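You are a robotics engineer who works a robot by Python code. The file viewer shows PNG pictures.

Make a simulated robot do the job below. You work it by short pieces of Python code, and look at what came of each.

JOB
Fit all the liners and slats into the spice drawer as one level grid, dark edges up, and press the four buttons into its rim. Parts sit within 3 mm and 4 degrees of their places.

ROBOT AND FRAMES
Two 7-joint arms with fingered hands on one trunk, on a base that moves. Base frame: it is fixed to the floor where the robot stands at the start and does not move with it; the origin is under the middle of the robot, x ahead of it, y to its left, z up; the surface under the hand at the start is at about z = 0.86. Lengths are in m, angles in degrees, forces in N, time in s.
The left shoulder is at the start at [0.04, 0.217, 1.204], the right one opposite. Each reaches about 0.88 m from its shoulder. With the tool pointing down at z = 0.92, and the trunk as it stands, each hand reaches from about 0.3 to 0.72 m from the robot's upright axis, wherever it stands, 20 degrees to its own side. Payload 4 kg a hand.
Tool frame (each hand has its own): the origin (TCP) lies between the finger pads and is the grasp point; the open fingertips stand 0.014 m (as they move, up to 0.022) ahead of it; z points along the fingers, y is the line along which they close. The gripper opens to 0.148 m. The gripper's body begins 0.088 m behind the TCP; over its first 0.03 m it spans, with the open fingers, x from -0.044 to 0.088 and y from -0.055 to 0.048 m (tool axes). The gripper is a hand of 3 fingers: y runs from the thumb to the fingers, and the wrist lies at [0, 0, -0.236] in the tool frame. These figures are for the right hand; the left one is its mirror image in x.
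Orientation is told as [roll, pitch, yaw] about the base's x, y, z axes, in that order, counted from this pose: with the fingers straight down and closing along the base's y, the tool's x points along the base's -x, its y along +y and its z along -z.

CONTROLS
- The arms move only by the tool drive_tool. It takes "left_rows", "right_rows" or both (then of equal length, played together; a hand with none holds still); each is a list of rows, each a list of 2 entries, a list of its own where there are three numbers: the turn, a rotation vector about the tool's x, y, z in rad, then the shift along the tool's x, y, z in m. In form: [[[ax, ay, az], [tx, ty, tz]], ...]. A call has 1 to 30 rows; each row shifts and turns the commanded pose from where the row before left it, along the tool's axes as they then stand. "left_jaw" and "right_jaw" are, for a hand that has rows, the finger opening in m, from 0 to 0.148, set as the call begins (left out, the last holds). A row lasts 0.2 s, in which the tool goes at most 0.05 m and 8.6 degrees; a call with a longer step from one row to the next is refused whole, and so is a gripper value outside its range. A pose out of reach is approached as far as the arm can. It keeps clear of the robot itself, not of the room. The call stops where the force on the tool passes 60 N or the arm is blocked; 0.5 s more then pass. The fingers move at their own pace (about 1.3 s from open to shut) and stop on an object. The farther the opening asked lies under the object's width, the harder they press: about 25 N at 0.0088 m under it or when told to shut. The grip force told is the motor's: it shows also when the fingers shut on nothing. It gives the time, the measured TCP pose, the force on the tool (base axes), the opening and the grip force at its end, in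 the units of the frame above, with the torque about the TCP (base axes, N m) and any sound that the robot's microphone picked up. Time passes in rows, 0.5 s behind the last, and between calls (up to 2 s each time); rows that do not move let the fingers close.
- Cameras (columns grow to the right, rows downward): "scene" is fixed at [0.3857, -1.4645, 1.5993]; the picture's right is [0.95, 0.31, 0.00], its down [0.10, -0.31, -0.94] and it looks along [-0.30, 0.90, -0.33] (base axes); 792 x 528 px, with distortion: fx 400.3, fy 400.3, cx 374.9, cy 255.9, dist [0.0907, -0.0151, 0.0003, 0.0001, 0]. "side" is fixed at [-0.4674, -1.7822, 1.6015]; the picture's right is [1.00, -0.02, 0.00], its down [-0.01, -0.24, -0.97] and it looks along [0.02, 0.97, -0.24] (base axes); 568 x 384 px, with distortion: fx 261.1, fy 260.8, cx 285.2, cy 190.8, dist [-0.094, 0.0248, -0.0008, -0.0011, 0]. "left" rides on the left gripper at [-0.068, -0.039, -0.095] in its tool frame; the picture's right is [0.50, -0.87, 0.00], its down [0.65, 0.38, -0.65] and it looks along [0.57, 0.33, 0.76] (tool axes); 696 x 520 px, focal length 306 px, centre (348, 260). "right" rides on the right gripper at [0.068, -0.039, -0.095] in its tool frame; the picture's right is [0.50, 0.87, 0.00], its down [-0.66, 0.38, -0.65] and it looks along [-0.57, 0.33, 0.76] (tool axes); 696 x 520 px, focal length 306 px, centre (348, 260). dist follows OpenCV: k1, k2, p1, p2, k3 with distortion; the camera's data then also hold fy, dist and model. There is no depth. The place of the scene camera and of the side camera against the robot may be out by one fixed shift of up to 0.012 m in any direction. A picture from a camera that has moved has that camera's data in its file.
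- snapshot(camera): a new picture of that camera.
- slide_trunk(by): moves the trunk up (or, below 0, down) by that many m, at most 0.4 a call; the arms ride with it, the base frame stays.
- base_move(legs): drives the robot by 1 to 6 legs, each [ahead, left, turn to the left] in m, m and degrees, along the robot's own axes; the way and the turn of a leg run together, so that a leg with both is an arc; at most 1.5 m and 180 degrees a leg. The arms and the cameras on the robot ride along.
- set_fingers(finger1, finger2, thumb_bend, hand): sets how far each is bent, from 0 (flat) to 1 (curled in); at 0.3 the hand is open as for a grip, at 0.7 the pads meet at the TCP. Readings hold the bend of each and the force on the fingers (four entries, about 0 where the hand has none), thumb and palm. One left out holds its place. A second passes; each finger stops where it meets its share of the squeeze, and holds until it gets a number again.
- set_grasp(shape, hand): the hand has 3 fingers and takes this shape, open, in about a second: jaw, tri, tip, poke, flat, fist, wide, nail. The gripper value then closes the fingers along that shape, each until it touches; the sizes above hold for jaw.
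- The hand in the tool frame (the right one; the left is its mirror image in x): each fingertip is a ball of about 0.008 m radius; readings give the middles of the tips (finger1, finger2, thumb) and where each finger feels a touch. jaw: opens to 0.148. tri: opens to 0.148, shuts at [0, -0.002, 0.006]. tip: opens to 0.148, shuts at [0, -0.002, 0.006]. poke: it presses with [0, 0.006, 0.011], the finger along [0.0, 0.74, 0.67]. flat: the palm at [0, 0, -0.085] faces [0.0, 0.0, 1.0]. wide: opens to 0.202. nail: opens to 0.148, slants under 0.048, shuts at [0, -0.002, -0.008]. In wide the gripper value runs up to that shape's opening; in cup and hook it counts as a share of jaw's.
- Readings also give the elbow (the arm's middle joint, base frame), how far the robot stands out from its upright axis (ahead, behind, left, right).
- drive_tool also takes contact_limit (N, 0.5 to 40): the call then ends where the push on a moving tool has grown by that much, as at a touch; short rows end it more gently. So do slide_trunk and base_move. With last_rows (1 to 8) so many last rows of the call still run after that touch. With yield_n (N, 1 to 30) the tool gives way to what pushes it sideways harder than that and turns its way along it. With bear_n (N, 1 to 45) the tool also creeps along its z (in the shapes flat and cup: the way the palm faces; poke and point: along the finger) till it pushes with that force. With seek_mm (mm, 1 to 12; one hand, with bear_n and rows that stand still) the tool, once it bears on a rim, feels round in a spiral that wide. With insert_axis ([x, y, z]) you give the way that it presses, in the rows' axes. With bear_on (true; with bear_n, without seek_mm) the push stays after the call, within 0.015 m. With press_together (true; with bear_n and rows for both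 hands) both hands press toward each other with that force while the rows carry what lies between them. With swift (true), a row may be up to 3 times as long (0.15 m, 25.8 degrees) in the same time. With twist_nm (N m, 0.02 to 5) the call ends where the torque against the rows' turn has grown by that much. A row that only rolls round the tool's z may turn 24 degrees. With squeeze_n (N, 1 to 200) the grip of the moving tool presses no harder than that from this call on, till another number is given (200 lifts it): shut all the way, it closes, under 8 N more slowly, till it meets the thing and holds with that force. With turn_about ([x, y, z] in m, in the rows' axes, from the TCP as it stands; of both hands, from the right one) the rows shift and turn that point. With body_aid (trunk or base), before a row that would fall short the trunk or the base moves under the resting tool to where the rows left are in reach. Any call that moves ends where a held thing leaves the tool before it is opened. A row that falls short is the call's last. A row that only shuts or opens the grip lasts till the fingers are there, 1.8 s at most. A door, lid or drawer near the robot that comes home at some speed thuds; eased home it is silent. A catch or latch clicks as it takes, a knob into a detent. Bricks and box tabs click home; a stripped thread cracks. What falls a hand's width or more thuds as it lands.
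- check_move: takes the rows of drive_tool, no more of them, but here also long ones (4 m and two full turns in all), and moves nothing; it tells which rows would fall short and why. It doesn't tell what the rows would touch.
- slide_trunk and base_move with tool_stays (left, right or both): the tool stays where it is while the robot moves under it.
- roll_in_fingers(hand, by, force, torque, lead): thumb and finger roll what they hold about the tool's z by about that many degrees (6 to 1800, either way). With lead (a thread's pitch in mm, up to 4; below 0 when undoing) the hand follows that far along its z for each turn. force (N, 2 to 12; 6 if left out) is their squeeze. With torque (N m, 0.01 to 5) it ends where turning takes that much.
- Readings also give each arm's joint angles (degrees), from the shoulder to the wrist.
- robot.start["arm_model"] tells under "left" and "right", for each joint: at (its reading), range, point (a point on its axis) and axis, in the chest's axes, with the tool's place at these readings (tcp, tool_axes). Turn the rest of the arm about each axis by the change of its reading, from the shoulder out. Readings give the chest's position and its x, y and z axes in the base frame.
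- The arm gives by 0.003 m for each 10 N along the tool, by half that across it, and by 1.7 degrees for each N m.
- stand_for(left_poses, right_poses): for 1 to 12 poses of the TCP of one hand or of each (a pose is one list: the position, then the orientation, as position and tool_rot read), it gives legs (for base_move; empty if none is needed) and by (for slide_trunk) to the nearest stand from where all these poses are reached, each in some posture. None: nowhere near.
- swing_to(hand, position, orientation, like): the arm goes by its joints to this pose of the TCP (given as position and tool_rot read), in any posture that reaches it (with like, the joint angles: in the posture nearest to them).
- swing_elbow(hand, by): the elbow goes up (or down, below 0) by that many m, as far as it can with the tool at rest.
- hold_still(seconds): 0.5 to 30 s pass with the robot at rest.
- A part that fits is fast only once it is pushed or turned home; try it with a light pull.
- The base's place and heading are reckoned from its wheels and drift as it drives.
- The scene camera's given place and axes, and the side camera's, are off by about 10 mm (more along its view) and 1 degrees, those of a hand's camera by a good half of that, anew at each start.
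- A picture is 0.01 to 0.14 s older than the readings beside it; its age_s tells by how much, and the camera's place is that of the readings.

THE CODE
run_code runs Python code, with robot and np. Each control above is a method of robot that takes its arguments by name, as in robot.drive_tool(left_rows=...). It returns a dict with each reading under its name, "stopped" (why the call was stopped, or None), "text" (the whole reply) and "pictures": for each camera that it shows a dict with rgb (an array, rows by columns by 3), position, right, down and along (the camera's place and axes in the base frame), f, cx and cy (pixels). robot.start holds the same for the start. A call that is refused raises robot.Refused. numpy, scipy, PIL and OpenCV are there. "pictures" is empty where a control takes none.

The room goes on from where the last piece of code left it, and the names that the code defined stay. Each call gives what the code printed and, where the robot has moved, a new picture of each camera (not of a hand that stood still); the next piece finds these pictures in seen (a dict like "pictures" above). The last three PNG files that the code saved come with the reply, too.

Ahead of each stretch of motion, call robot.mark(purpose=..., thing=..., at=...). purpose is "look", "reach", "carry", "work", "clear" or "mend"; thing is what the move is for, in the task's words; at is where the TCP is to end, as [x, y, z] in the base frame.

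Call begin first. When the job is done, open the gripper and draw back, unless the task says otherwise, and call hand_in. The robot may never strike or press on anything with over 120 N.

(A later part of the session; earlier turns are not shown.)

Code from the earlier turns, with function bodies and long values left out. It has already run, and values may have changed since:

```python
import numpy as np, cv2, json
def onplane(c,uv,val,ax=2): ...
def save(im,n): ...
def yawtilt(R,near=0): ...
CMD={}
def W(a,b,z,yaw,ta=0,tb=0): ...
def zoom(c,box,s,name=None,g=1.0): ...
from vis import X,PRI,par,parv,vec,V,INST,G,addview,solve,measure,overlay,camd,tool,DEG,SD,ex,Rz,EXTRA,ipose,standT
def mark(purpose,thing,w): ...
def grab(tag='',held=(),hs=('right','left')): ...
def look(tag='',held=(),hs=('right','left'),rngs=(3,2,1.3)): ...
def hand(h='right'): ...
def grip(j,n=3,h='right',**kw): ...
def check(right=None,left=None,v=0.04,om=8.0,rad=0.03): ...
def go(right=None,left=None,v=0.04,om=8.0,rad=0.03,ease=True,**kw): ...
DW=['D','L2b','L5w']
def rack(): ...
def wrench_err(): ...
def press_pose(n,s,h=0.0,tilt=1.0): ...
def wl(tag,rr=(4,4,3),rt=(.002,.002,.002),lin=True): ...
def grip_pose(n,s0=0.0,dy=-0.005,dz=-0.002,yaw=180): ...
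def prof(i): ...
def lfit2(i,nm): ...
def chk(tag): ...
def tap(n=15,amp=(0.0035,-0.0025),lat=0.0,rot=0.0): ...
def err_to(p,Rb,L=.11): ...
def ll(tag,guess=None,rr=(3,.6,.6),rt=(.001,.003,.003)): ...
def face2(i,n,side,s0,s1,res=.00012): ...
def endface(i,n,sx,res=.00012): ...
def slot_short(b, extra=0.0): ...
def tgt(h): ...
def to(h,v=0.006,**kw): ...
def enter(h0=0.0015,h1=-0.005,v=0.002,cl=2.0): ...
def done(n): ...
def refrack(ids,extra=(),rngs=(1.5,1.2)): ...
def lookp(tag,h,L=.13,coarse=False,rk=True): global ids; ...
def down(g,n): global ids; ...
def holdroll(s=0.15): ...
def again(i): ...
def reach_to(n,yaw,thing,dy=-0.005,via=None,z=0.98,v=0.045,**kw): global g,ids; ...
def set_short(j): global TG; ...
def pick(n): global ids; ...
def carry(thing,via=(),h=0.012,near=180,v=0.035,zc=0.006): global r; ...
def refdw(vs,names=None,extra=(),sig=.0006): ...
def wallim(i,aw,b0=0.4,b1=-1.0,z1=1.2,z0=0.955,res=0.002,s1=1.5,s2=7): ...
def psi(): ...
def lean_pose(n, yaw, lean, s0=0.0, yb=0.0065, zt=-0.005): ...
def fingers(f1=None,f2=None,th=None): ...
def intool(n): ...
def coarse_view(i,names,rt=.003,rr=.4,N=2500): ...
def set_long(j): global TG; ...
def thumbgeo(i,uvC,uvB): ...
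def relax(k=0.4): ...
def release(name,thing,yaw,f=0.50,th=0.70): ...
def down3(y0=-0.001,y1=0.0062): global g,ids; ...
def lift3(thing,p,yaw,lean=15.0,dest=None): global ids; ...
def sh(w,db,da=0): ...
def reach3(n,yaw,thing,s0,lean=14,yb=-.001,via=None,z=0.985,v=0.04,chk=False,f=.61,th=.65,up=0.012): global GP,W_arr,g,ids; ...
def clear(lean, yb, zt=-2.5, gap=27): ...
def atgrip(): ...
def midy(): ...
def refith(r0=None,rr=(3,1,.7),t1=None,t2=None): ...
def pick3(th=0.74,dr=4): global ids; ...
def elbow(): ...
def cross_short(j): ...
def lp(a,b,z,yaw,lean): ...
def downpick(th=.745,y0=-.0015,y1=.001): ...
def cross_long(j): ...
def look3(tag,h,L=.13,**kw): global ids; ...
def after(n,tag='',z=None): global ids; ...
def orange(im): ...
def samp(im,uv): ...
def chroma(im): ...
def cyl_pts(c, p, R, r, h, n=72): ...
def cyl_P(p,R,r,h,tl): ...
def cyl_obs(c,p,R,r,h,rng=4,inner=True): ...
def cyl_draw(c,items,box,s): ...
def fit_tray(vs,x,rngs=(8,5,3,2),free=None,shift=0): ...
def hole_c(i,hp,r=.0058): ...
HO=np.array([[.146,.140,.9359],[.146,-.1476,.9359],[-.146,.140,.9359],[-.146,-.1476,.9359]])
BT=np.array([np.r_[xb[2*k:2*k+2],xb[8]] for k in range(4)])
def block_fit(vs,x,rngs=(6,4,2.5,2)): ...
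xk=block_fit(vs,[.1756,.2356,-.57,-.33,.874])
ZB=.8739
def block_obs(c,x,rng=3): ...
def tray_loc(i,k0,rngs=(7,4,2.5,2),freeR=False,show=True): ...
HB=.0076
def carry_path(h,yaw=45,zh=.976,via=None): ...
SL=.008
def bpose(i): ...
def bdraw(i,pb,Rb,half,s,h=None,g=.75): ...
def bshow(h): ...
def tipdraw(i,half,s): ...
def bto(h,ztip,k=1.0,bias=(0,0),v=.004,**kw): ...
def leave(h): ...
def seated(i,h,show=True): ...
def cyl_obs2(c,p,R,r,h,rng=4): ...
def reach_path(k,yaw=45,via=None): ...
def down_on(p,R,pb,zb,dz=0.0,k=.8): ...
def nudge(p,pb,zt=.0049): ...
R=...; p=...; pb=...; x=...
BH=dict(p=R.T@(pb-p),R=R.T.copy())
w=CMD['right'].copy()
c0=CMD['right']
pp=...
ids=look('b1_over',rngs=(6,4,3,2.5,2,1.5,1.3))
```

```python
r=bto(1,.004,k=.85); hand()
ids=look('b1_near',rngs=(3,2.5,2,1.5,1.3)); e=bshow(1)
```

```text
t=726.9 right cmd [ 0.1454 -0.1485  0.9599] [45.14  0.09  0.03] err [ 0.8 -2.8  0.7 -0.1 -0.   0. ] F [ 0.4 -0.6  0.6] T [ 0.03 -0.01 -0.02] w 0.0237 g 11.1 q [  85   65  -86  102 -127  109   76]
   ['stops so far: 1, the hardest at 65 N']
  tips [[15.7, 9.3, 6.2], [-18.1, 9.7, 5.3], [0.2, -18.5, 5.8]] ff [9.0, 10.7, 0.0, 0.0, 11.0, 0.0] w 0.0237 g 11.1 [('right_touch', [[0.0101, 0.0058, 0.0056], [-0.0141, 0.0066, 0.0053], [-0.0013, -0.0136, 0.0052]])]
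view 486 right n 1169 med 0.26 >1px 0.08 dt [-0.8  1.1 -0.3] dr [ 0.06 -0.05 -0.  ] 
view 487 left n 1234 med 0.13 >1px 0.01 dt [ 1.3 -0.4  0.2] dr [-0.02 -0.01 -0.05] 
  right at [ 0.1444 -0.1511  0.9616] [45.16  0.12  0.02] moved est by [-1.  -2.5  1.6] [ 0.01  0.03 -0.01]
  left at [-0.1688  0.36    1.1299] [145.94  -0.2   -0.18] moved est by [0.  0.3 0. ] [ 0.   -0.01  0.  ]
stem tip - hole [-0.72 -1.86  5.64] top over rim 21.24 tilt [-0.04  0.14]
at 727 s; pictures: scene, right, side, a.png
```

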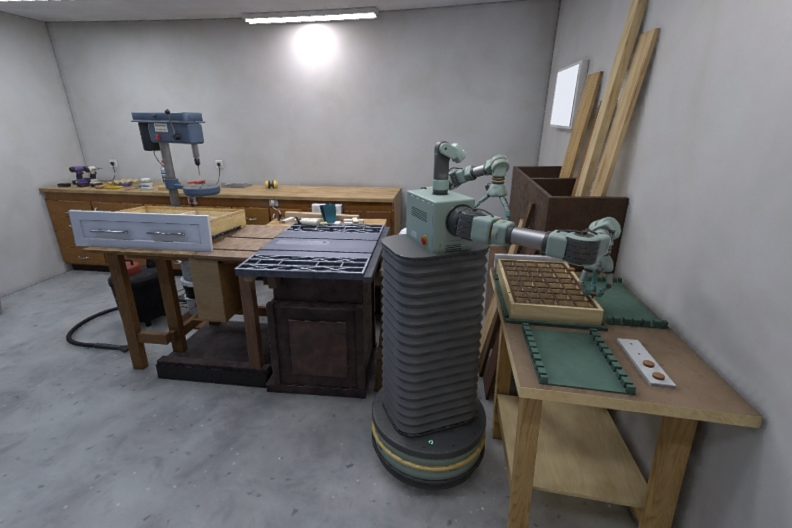

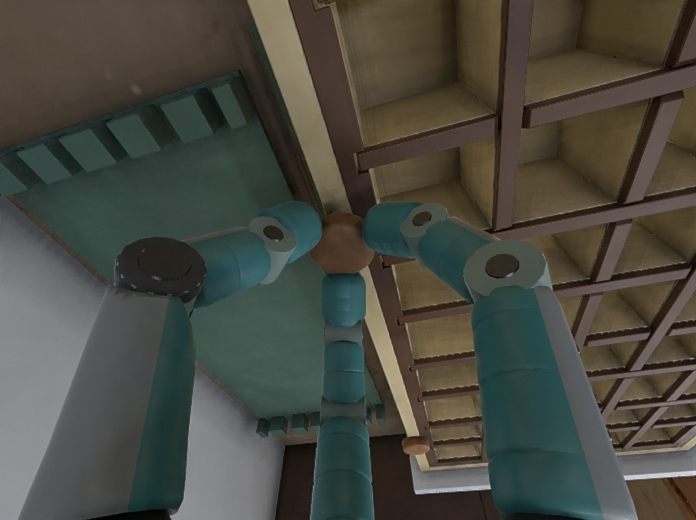

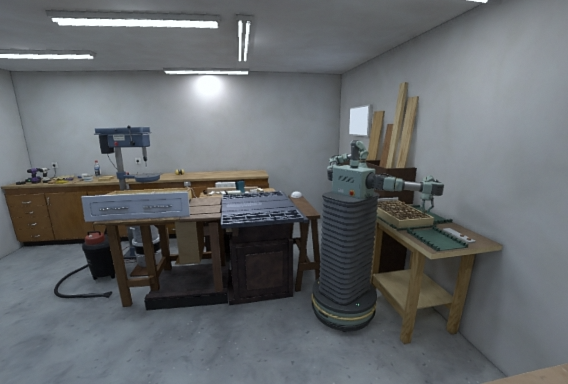

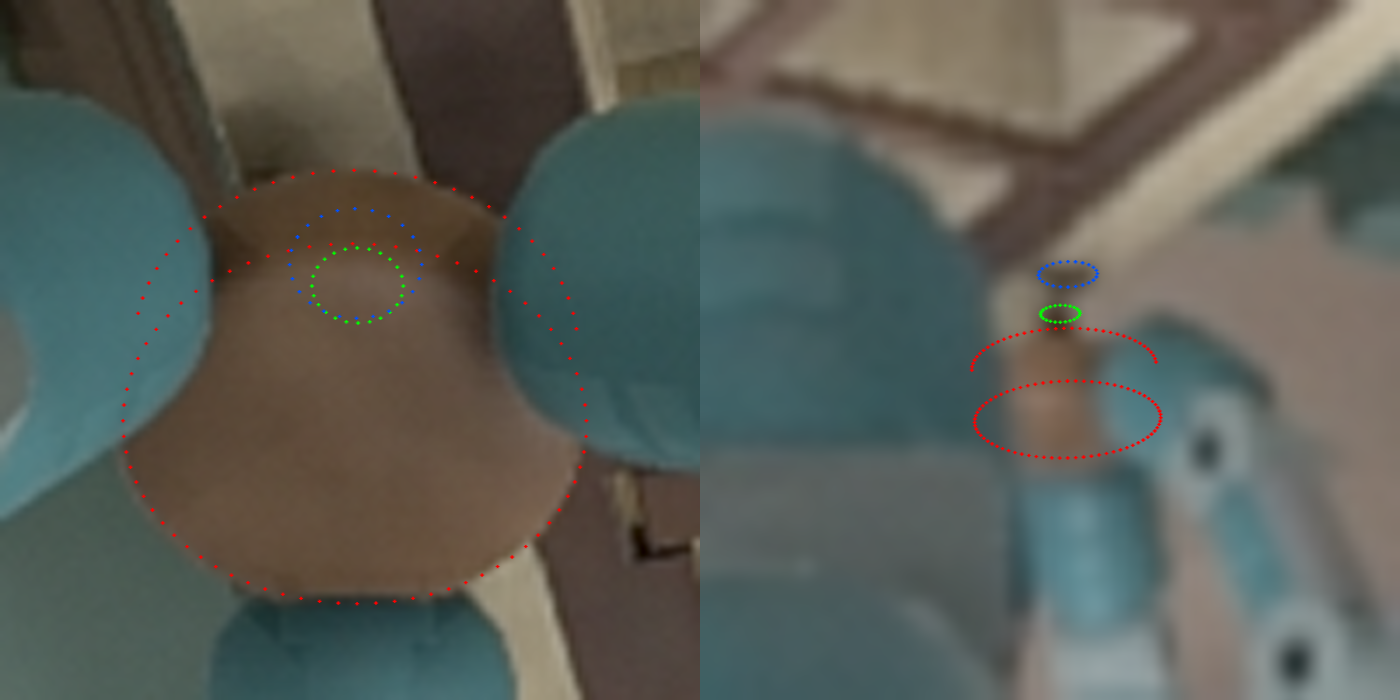

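```python
def binsert(h,k=.7,z1=.002,z2=-.007,cl=4):
    pb,Rb=bpose(ids[0]); e=pb-(HB+SL)*Rb[:,2]-HO[h]
    w=CMD['right'].copy(); w[:2]-=k*e[:2]; w1=w.copy(); w1[2]+=min(0,z1-e[2]); w2=w.copy(); w2[2]+=z2-e[2]
    return go(right=[w1,w2],v=.002,om=1,rad=.001,contact_limit=cl,still=1)
r=binsert(1,k=.75); hand()
ids=look('b1_in',rngs=(3,2.5,2,1.5,1.3)); e=bshow(1)
```

```text
t=729.3 right cmd [ 0.145  -0.1497  0.9489] [45.16  0.12  0.02] err [-0.  -0.5  0.7 -0.1 -0.1  0.1] F [ 1.   0.4 -0.5] T [-0.02  0.    0.02] w 0.0238 g 11.1 q [  83   64  -86  102 -128  107   77]
   ['stops so far: 1, the hardest at 65 N']
  tips [[15.4, 8.3, 6.5], [-18.1, 9.7, 5.3], [0.2, -18.5, 5.8]] ff [8.9, 10.2, 0.0, 0.1, 11.4, 0.0] w 0.0238 g 11.1 [('right_touch', [[0.0102, 0.006, 0.0055], [-0.014, 0.0067, 0.0056], [-0.0011, -0.014, 0.006]])]
view 488 right n 1099 med 0.29 >1px 0.08 dt [-0.4 -0.2  0.8] dr [ 0.07 -0.02  0.06] 
view 489 left n 1233 med 0.13 >1px 0.01 dt [ 1.2 -0.3  0.3] dr [-0.02 -0.02 -0.05] 
  right at [ 0.1445 -0.1485  0.9484] [45.13  0.09 -0.  ] moved est by [-0.5  1.2 -0.5] [-0.03 -0.03 -0.03]
  left at [-0.1688  0.3601  1.1299] [145.95  -0.2   -0.18] moved est by [-0.   0.1 -0. ] [ 0. -0. -0.]
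stem tip - hole [-0.66  0.71 -7.49] top over rim 8.11 tilt [-0.07  0.16]
at 729 s; pictures: scene, right, side, a.png
```

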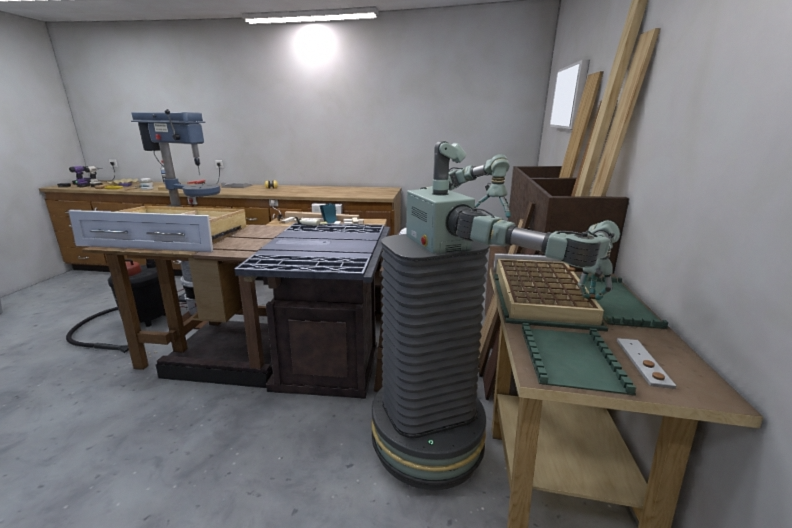

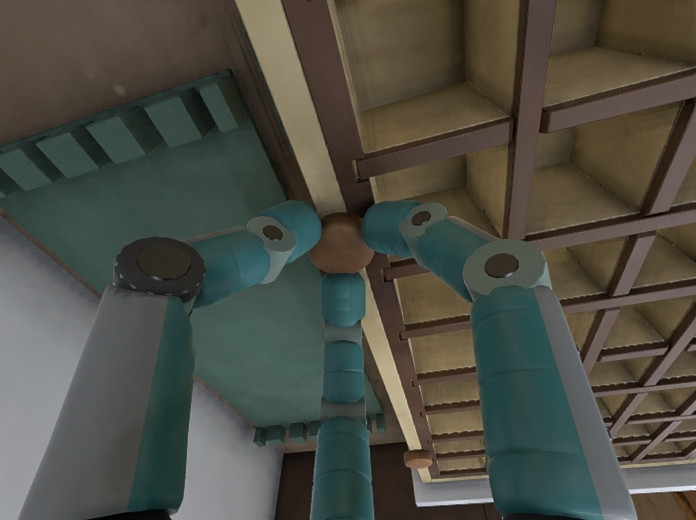

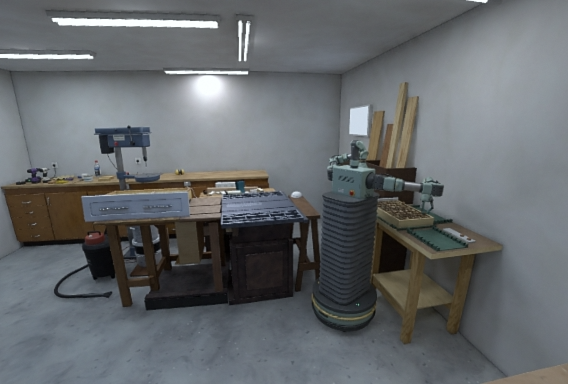

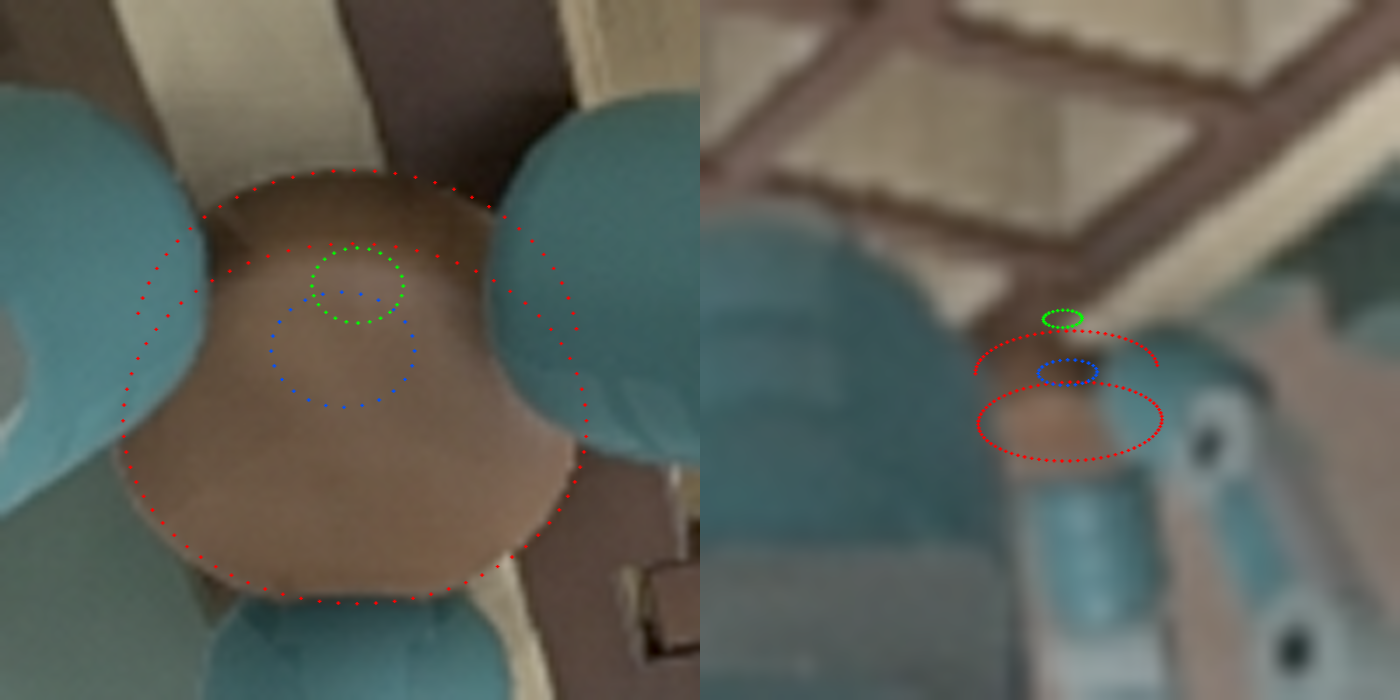

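```python
def bpress(h,d=.011,cl=20,lat=(0,0)):
    mark('work','button',np.r_[HO[h,:2],.947])
    w=CMD['right'].copy(); w[:2]+=lat; w[2]-=d
    r=go(right=[w],v=.002,om=1,contact_limit=cl); hand(); return r
r=bpress(1,lat=(.0004,-.0003))
```

```text
t=731.3 right cmd [ 0.1449 -0.1488  0.9374] [45.13  0.09 -0.  ] err [ 0.9 -1.7  7.9 -0.2  0.1 -0.2] F [ 0.  -2.  19.8] T [-0.02  0.04 -0.03] w 0.0249 g 15.9 q [  82   64  -86  101 -128  106   77]
   ['heard: snap', 'stops so far: 1, the hardest at 65 N']
  tips [[14.4, 8.1, 4.4], [-18.1, 9.7, 5.3], [-0.2, -18.2, 5.2]] ff [20.1, 18.3, 0.0, 0.0, 19.5, 0.0] w 0.0249 g 15.9 [('right_touch', [[0.0113, 0.0061, 0.0073], [-0.0144, 0.0067, 0.0055], [-0.0002, -0.014, 0.0052]])]
at 731 s; pictures: scene, side
```

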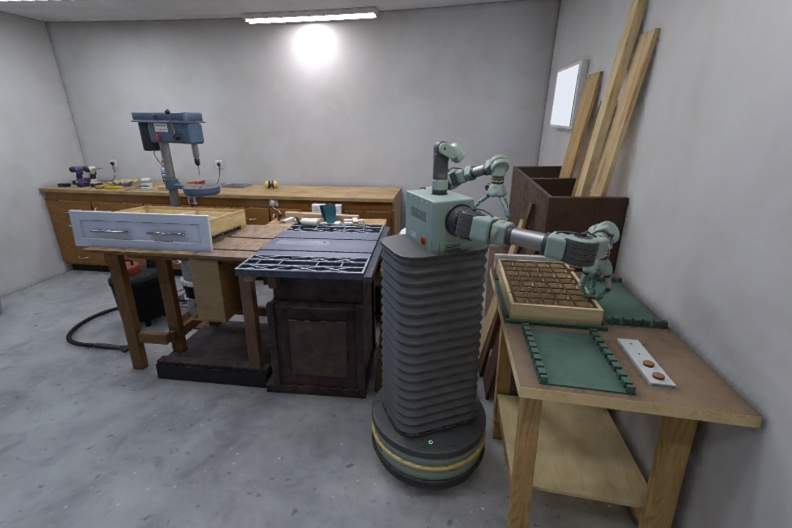

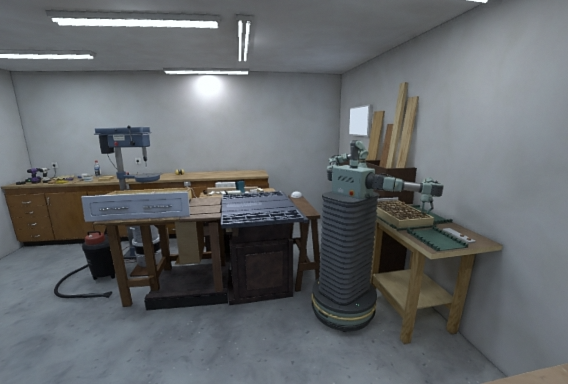

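```python
def bpull(d):
    w=CMD['right'].copy(); w[2]+=d
    r=go(right=[w],v=.003,om=1,contact_limit=25,still=1); hand(); return r
r=bpull(.0115)
if r['right_force'][2]<-1.8:
    ids=leave(1); seated(ids[0],1)
    mark('reach','button',np.r_[BT[2,:2],ZB+.014])
    r=go(right=reach_path(2),v=.04,om=6,rad=.03,still=1); hand()
    ids=grab('b2_hover'); x,p,R,pb=tray_loc(ids[0],2)
```

```text
t=733.0 right cmd [ 0.1458 -0.1504  0.9569] [44.95  0.2  -0.2 ] err [ 0.3  0.3 -9.6  0.3 -0.2  0.2] F [-1.3  1.4 -5.1] T [ 0.    0.03 -0.03] w 0.0239 g 15.7 q [  83   64  -86  101 -128  107   77]
   ['stops so far: 1, the hardest at 65 N']
  tips [[14.8, 9.3, 5.6], [-18.4, 11.2, 4.7], [0.3, -18.0, 4.8]] ff [13.4, 14.6, 0.0, 0.1, 12.4, 0.0] w 0.0239 g 15.7 [('right_touch', [[0.0101, 0.0059, 0.0059], [-0.0143, 0.0073, 0.0052], [-0.0008, -0.0124, 0.0053]])]
t=735.0 None F [ 0.5 -1.2  0. ] T [ 0.04 -0.01  0.01]
  tips [[24.4, 13.8, 6.2], [-27.0, 15.2, 6.4], [0.0, -28.3, 6.0]] ff [0.0, 0.1, 0.1, 0.1, 0.1, 0.0] w 0.042 g 0.1 []
view 490 right n 1058 med 0.30 >1px 0.08 dt [-0.7  1.2  0.1] dr [-0.03 -0.05 -0.1 ] 
view 491 left n 1233 med 0.13 >1px 0.01 dt [ 0.1  1.4 -0.5] dr [ 0.01 -0.01 -0.05] 
  right at [ 0.1451 -0.1497  0.9481] [45.12  0.07 -0.06] moved est by [-1.   0.5  0.8] [-0.13  0.08 -0.07]
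  left at [-0.1686  0.3601  1.1298] [145.94  -0.21  -0.17] moved est by [ 0.2 -0.1 -0.1] [-0.01 -0.01  0.01]
button 1 top centre - hole [-0.03 -0.13  9.04] n 58
t=738.1 right cmd [ 0.2056 -0.4795  0.912 ] [45.  0.  0.] err [ 0.4  0.2 -0.4  0.3  0.1  0.1] F [ 0.  -0.6 -0.8] T [-0.02  0.01 -0.01] w 0.042 g 0.1 q [  78   83  -89   61 -115   96   23]
   ['stops so far: 1, the hardest at 65 N']
  tips [[25.1, 14.0, 6.0], [-24.7, 14.5, 6.3], [0.3, -28.5, 5.9]] ff [0.1, 0.1, 0.0, 0.0, 0.0, 0.0] w 0.042 g 0.1 []
tray shift [ 1.44  1.28 -0.03] own [-0.06 -0.4 ] dz,dr,dh [-0.   -0.02 -0.  ] n 319 med 0.10
TCP - button top (world) [-0.66  0.52 29.53] tips over block 24.32 yaw,tilt (np.float64(45.228149068417096), array([0.0195, 0.2093]))
at 738 s; pictures: scene, right, side, b.png, a.png
```

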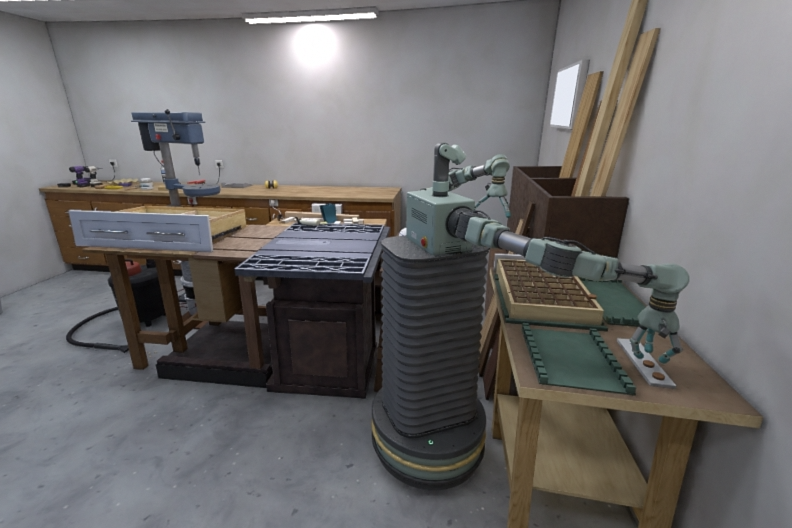

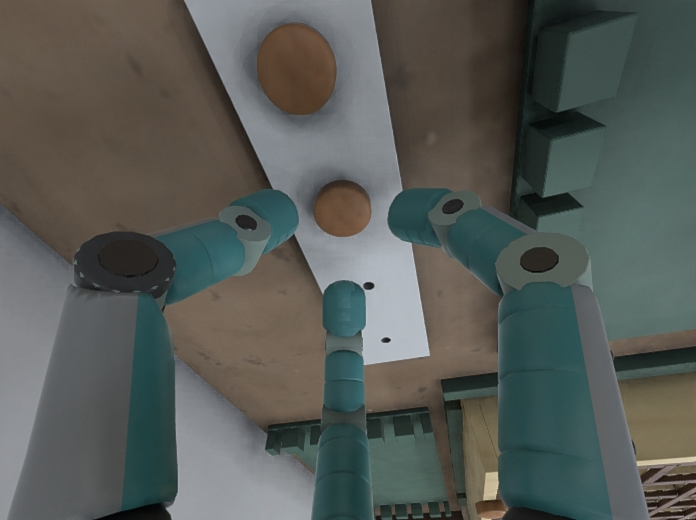

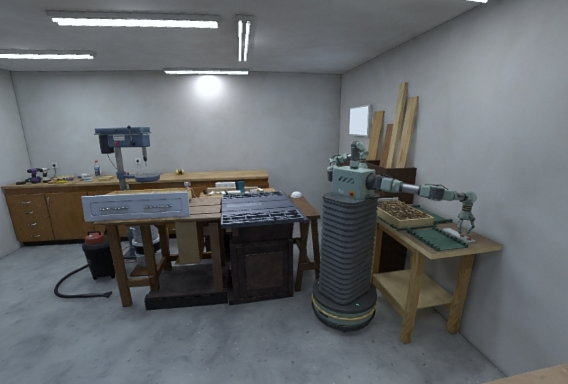

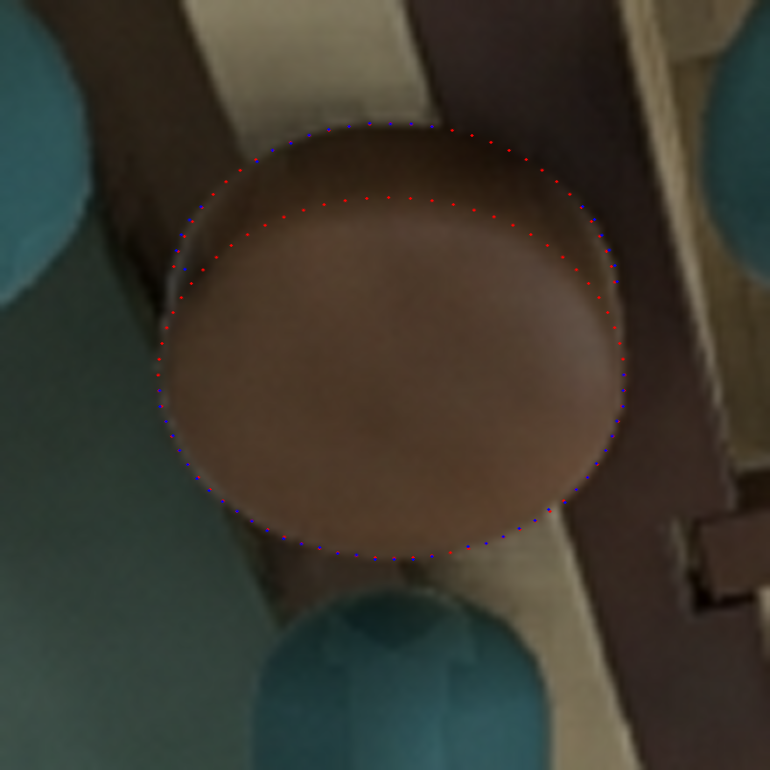

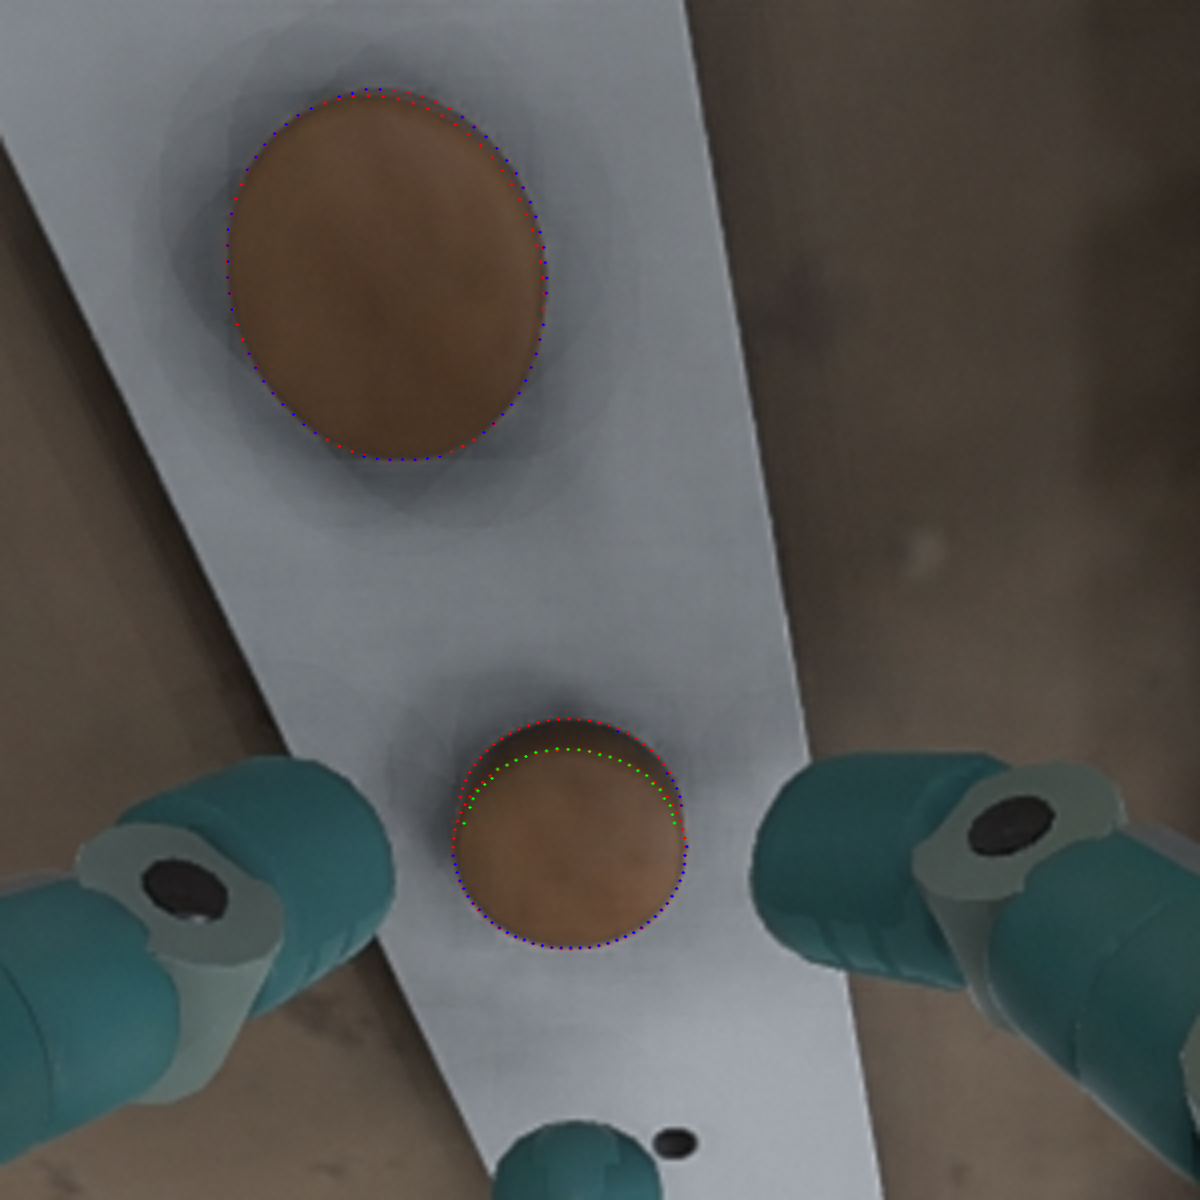

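```python
def pick(k,x,p,R,pb):
    global ids,BH
    r=down_on(p,R,pb,xk[4]+x[2],dz=-.0007); hand()
    ids=grab('b%d_down'%k); x,p,R,pb=tray_loc(ids[0],k)
    if not(np.linalg.norm((p-pb)[:2])<.002 and .003<(p-pb)[2]<.0058):
        r=nudge(p,pb); ids=grab('b%d_down2'%k); x,p,R,pb=tray_loc(ids[0],k)
    if np.linalg.norm((p-pb)[:2])<.002 and .003<(p-pb)[2]<.0058:
        r=grip(0.0,n=1,squeeze_n=16)
        ids=grab('b%d_grip'%k); x,p,R,pb=tray_loc(ids[0],k)
        BH=dict(p=R.T@(pb-p),R=R.T.copy()); print('held',BH['p'])
    return x,p,R,pb
x,p,R,pb=pick(2,x,p,R,pb)
c0=CMD['right']
pp2=[W(c0[0],c0[1],.965,45),W(.17,-.32,1.005,48),W(.06,-.06,1.005,60),W(HO[2,0]+.015,HO[2,1]-.013,1.003,75),W(*HO[2,:2],.985,75),W(*HO[2,:2],.974,75)]
r=check(right=pp2+[W(*HO[2,:2],.938,75)])
```

```text
t=739.9 right cmd [ 0.2069 -0.4786  0.8872] [45.  0.  0.] err [ 2.1 -2.7  0.   0.3  0.1 -0.1] F [0.1 0.3 0.1] T [-0.01 -0.03  0.01] w 0.042 g 0.0 q [  74   82  -89   59 -111   91   24]
   ['stops so far: 1, the hardest at 65 N']
  tips [[25.1, 14.0, 6.0], [-24.7, 14.5, 6.3], [0.3, -28.5, 5.9]] ff [0.0, 0.0, 0.0, 0.0, 0.0, 0.1] w 0.042 g 0.0 []
tray shift [ 1.48  0.59 -0.14] own [ 0.04 -0.84] dz,dr,dh [-0.   -0.01 -0.  ] n 303 med 0.09
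TCP - button top (world) [ 0.8  -1.88  4.86] tips over block -0.36 yaw,tilt (np.float64(45.16996610171385), array([0.0925, 0.1608]))
t=740.8 right cmd [ 0.2064 -0.4774  0.8872] [45.  0.  0.] err [ 0.9 -4.  -0.1  0.3  0.1 -0.1] F [ 0.   0.7 -0.4] T [-0.02  0.   -0.03] w 0.042 g 0.1 q [  74   82  -89   60 -111   91   24]
   ['stops so far: 1, the hardest at 65 N']
tray shift [ 1.09 -0.48 -0.35] own [-0.01 -0.46] dz,dr,dh [-0.   -0.01 -0.  ] n 302 med 0.10
TCP - button top (world) [-0.04 -0.98  5.73] tips over block 0.51 yaw,tilt (np.float64(45.20262360093793), array([-0.0163,  0.1439]))
t=742.2 None F [ 0.9  0.1 -0.2] T [0.01 0.03 0.03]
  tips [[15.8, 9.3, 4.6], [-17.0, 10.1, 4.5], [0.3, -17.8, 4.7]] ff [13.4, 13.5, 0.0, 0.1, 13.2, 0.0] w 0.0248 g 16.1 [('right_touch', [[0.0118, 0.0059, 0.0048], [-0.0127, 0.0069, 0.0054], [-0.0009, -0.0133, 0.0062]])]
tray shift [ 1.03 -0.5  -0.39] own [-0.15  0.09] dz,dr,dh [-0. -0. -0.] n 264 med 0.10
TCP - button top (world) [ 0.18 -1.17  5.81] tips over block 0.59 yaw,tilt (np.float64(45.18929519680647), array([0.0209, 0.1635]))
held [-0.0007  0.0009  0.0058]
every row is in reach
at 742 s; pictures: scene, right, side, a.png
```

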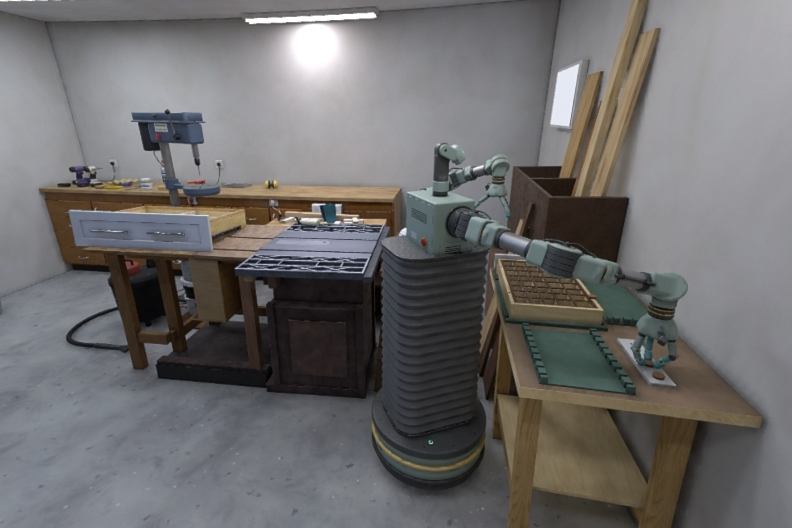

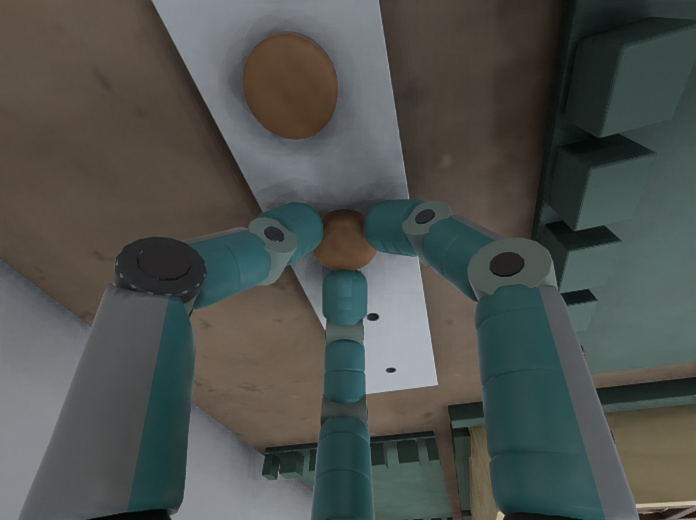

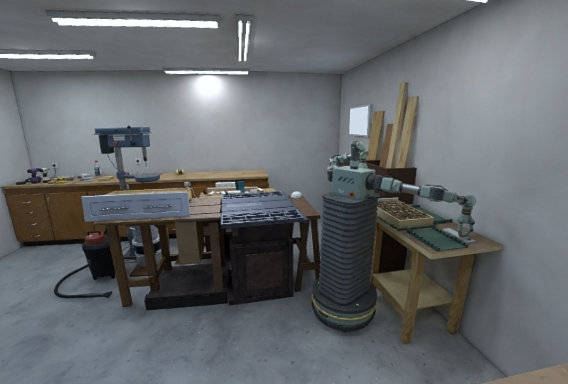

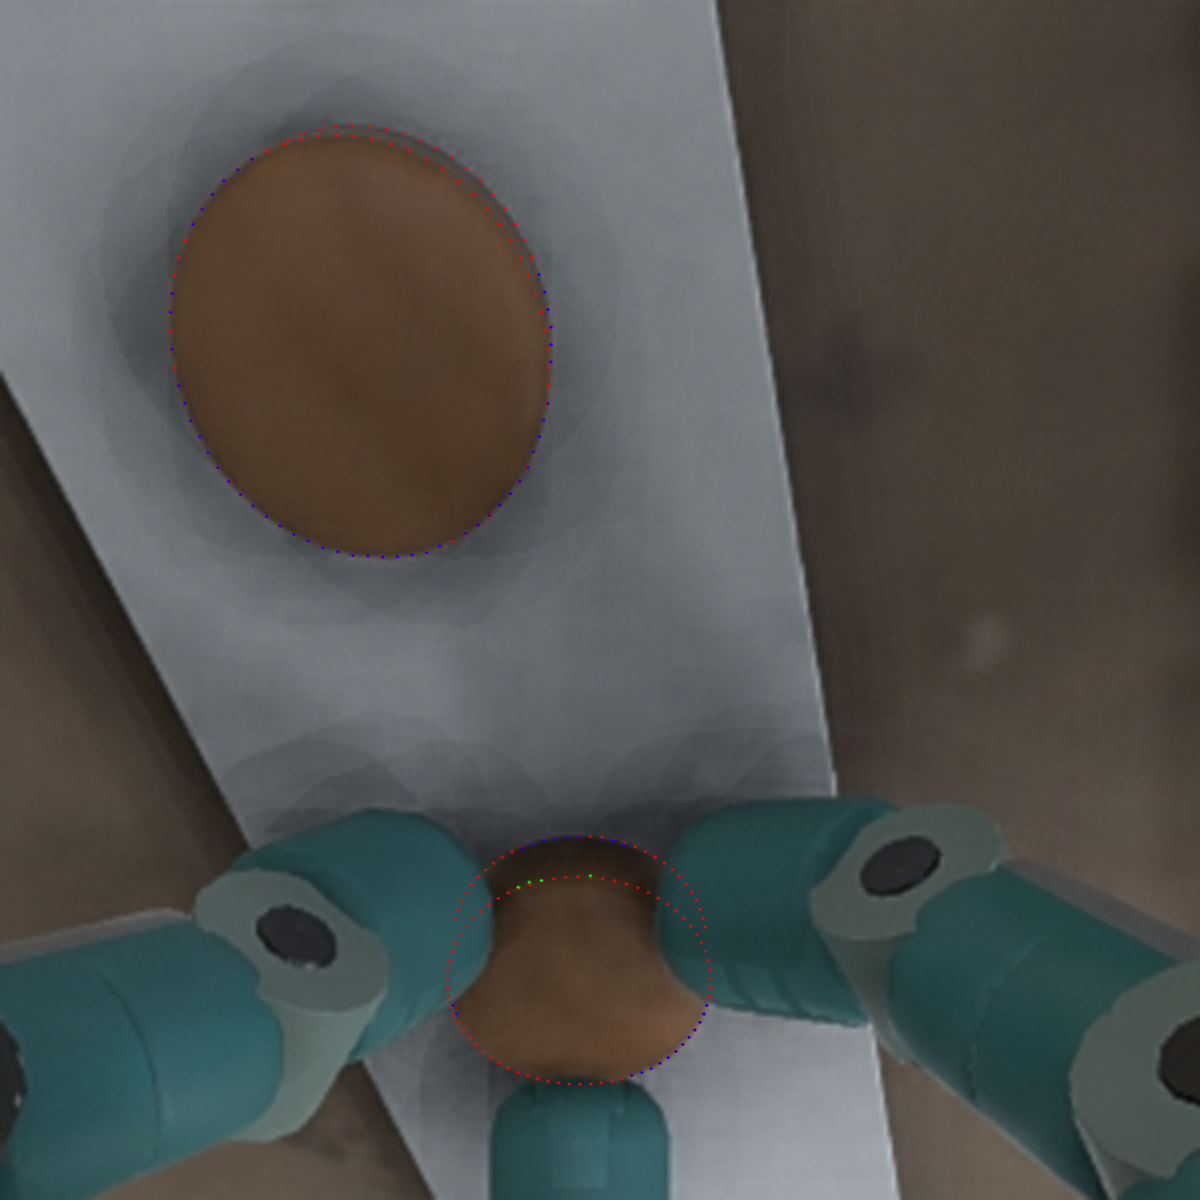

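```python
ON=[3]
mark('carry','button',np.r_[HO[2,:2],.949])
w=CMD['right'].copy(); w[2]+=.022
r=go(right=[w],v=.006,om=1); hand()
r=go(right=pp2,v=.04,om=5,rad=.04,still=1); hand()
ids=look('b2_over',rngs=(6,4,3,2.5,2,1.5,1.3)); e=bshow(2)
save(overlay(ids[1],s=1),'b.png')
```

```text
t=744.0 right cmd [ 0.2073 -0.4814  0.9091] [45.25  0.06 -0.06] err [-1.1  1.6  0.1  0.   0.   0. ] F [-0.  -0.2  0. ] T [-0.01  0.01  0.  ] w 0.0249 g 15.8 q [  77   83  -88   61 -115   95   23]
   ['stops so far: 1, the hardest at 65 N']
  tips [[15.8, 9.3, 4.6], [-17.0, 10.1, 4.5], [0.3, -17.8, 4.7]] ff [13.2, 13.3, 0.1, 0.0, 13.0, 0.0] w 0.0249 g 15.8 [('right_touch', [[0.0121, 0.0055, 0.0043], [-0.0131, 0.0068, 0.0062], [-0.0002, -0.0127, 0.0053]])]
t=747.8 right cmd [-0.146  0.14   0.974] [75.  0.  0.] err [ 145.6 -133.1   29.1  -10.5   -0.2   -0.1] F [ 0.6  0.2 -0.3] T [0.06 0.02 0.  ] w 0.0074 g 0.1 q [  85   43  -77  122 -132  125   90]
  STOP: stopped in row 18 (right hand): the held thing left the tool; the commanded pose is now the measured one
   ['heard: thud', 'stops so far: 1, the hardest at 65 N', 'stopped in row 18 (right hand): the held thing left the tool; the commanded pose is now the measured one']
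  tips [[9.7, 4.7, 6.4], [-11.1, 6.3, 7.1], [0.4, -12.2, 5.8]] ff [0.0, 0.0, 0.0, 0.0, 0.0, 0.0] w 0.0074 g 0.1 []
view 500 right n 1904 med 0.20 >1px 0.04 dt [-1.6  2.4  0.2] dr [ 0.06  0.03 -0.07] 
view 501 left n 1220 med 0.14 >1px 0.02 dt [ 0.6  0.9 -0.6] dr [ 0.05 -0.02 -0.01] 
  right at [-0.0013  0.0075  1.0043] [64.34 -0.11 -0.11] moved est by [-0.9  0.6  1.3] [-0.11  0.07  0.02]
  left at [-0.1691  0.3591  1.1303] [145.95  -0.16  -0.21] moved est by [-0.4 -1.   0.5] [ 0.01  0.05 -0.05]
stem tip - hole [ 144.28 -131.53   47.01] top over rim 62.61 tilt [-0.27  0.08]
at 748 s; pictures: scene, right, side, a.png, b.png
```

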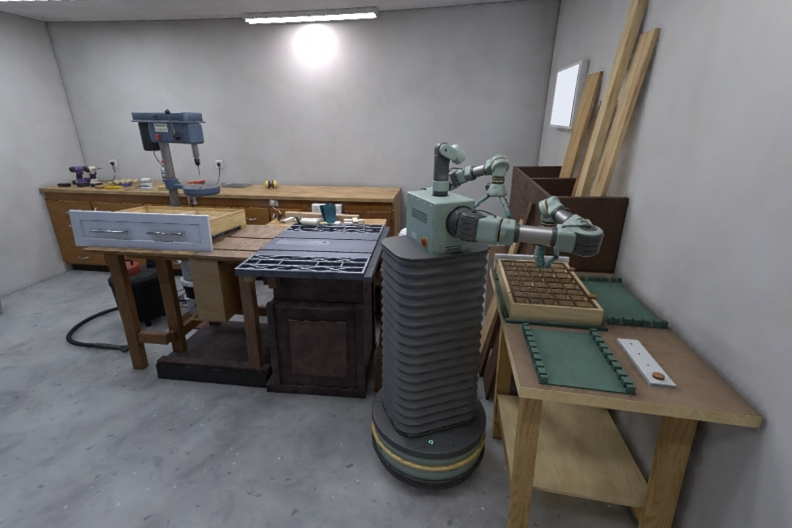

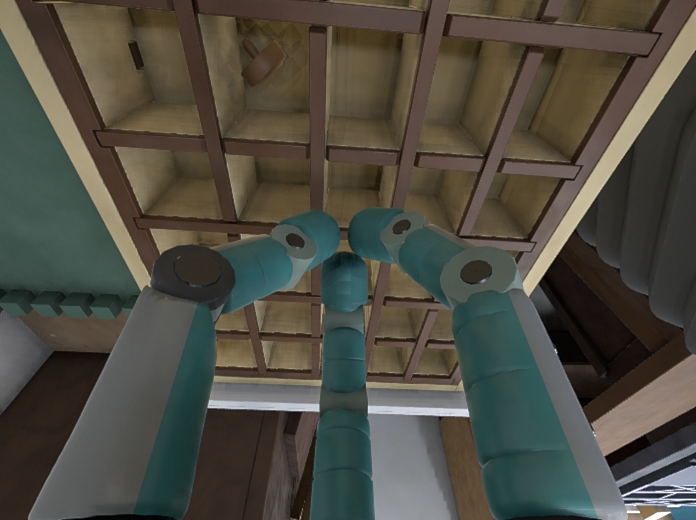

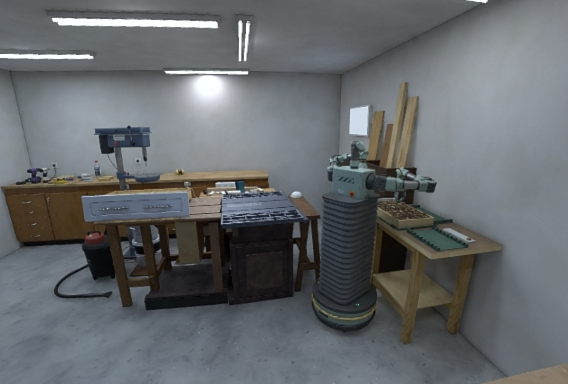

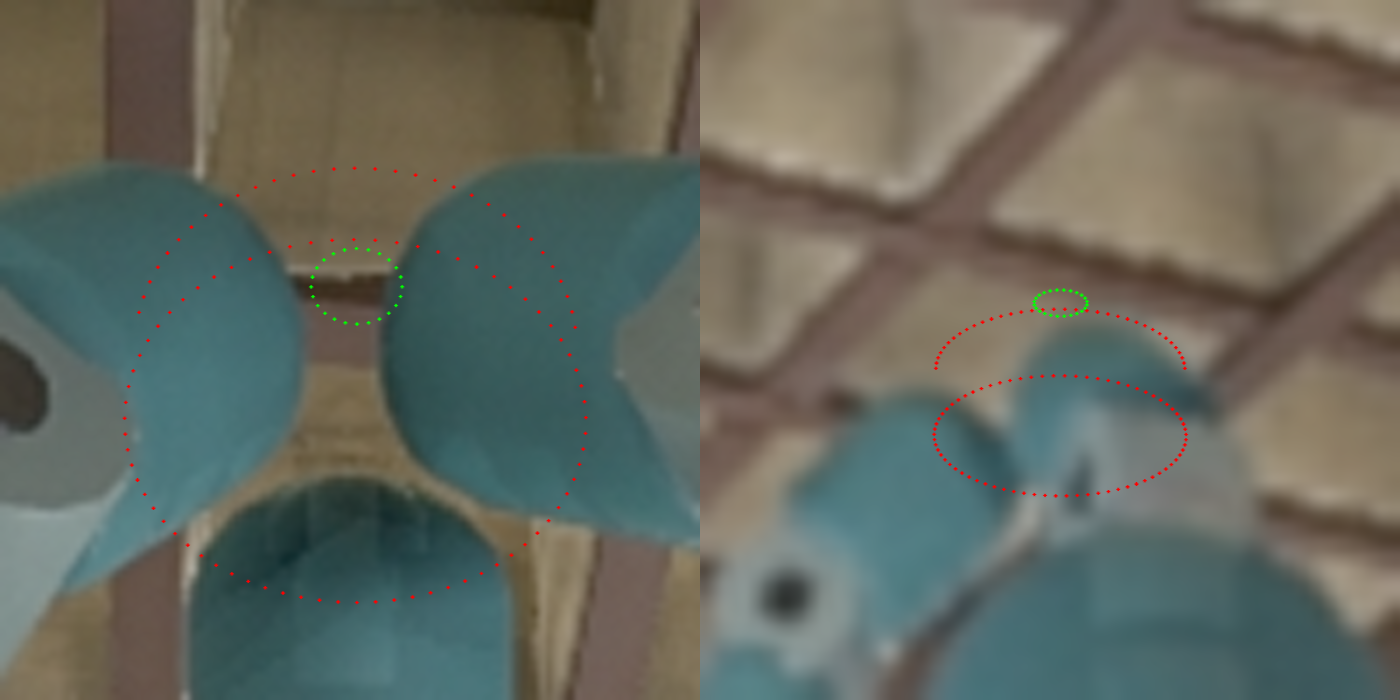

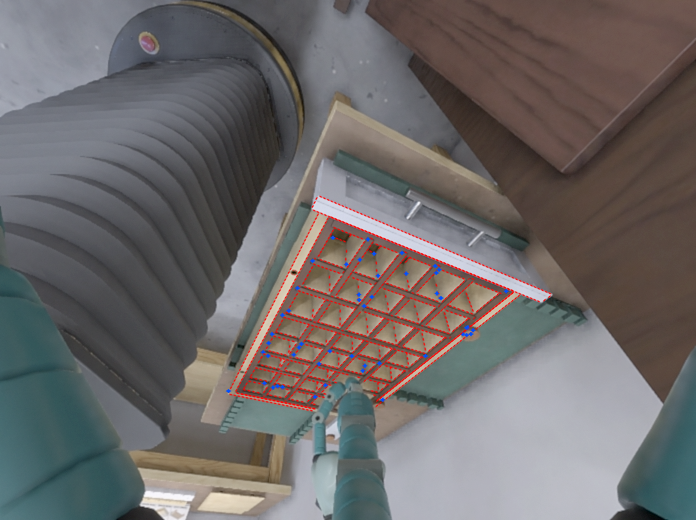

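```python
ids=look('lost1',rngs=(3,2.5,2,1.5,1.3))
c=camd(ids[0]); c0_=camd(500)
save(np.hstack([zoom(c0_,(190,0,350,160),4.5,g=.6),zoom(c,(190,0,350,160),4.5,g=.6)]),'a.png')
print(c['position'], onplane(c,(263,62),.889), onplane(c,(263,62),.8755))
for n in DW:
    if n!='D': print(n,(vec(n+'.t',3)*1e3).round(1),(vec(n+'.r',3)/DEG).round(1))
```

```text
view 502 right n 1845 med 0.20 >1px 0.03 dt [0.8 0.5 0.2] dr [ 0.18 -0.01 -0.01] 
view 503 left n 1272 med 0.15 >1px 0.01 dt [ 1.2 -0.4  0.1] dr [ 0.08 -0.01 -0.1 ] 
  right at [0.     0.0051 1.0042] [64.29  0.   -0.08] moved est by [ 1.3 -2.4 -0.2] [-0.05  0.12  0.03]
  left at [-0.1688  0.3588  1.1301] [145.93  -0.15  -0.21] moved est by [ 0.2 -0.3 -0.2] [-0.02  0.01  0.01]
[ 0.0038 -0.074   1.0997] [ 0.0513 -0.0412  0.889 ] [ 0.0543 -0.0391  0.8755]
L2b [-133.6    0.9  934.9] [0.7 0.  0. ]
L5b [133.8   0.9 935.3] [-0.5 -0.  -0.1]
s3b [  -0.4 -233.3  935.6] [ 1.2  0.  -0. ]
s7b [ -0.  233.7 935.2] [-0.4 -0.   0. ]
s4b [ -0.2  -7.6 935.3] [-0.  0. -0.]
L6b [ 15.9   1.1 935.4] [-0.2 -0.  -0. ]
s2b [  -0.5 -175.5  935.2] [ 1. -0. -0.]
s6b [ -0.2 168.1 935.3] [-0.2 -0.  -0. ]
L4b [-81.8   0.8 935.4] [0.4 0.  0. ]
s9b [ -0.5 -67.4 935.2] [-0.4 -0.  -0.1]
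L3b [ 71.7   0.3 935.3] [-0.2  0.   0. ]
s1b [ -0.6 112.  935.4] [-0.1 -0.  -0.1]
s5b [  -0.6 -119.6  935.4] [-0.   0.  -0.1]
L1b [-34.   -0.1 935.3] [ 0.2 -0.  -0.1]
s8b [ -0.2  46.5 935.4] [-0.2 -0.  -0.2]
at 748 s; pictures: a.png
```

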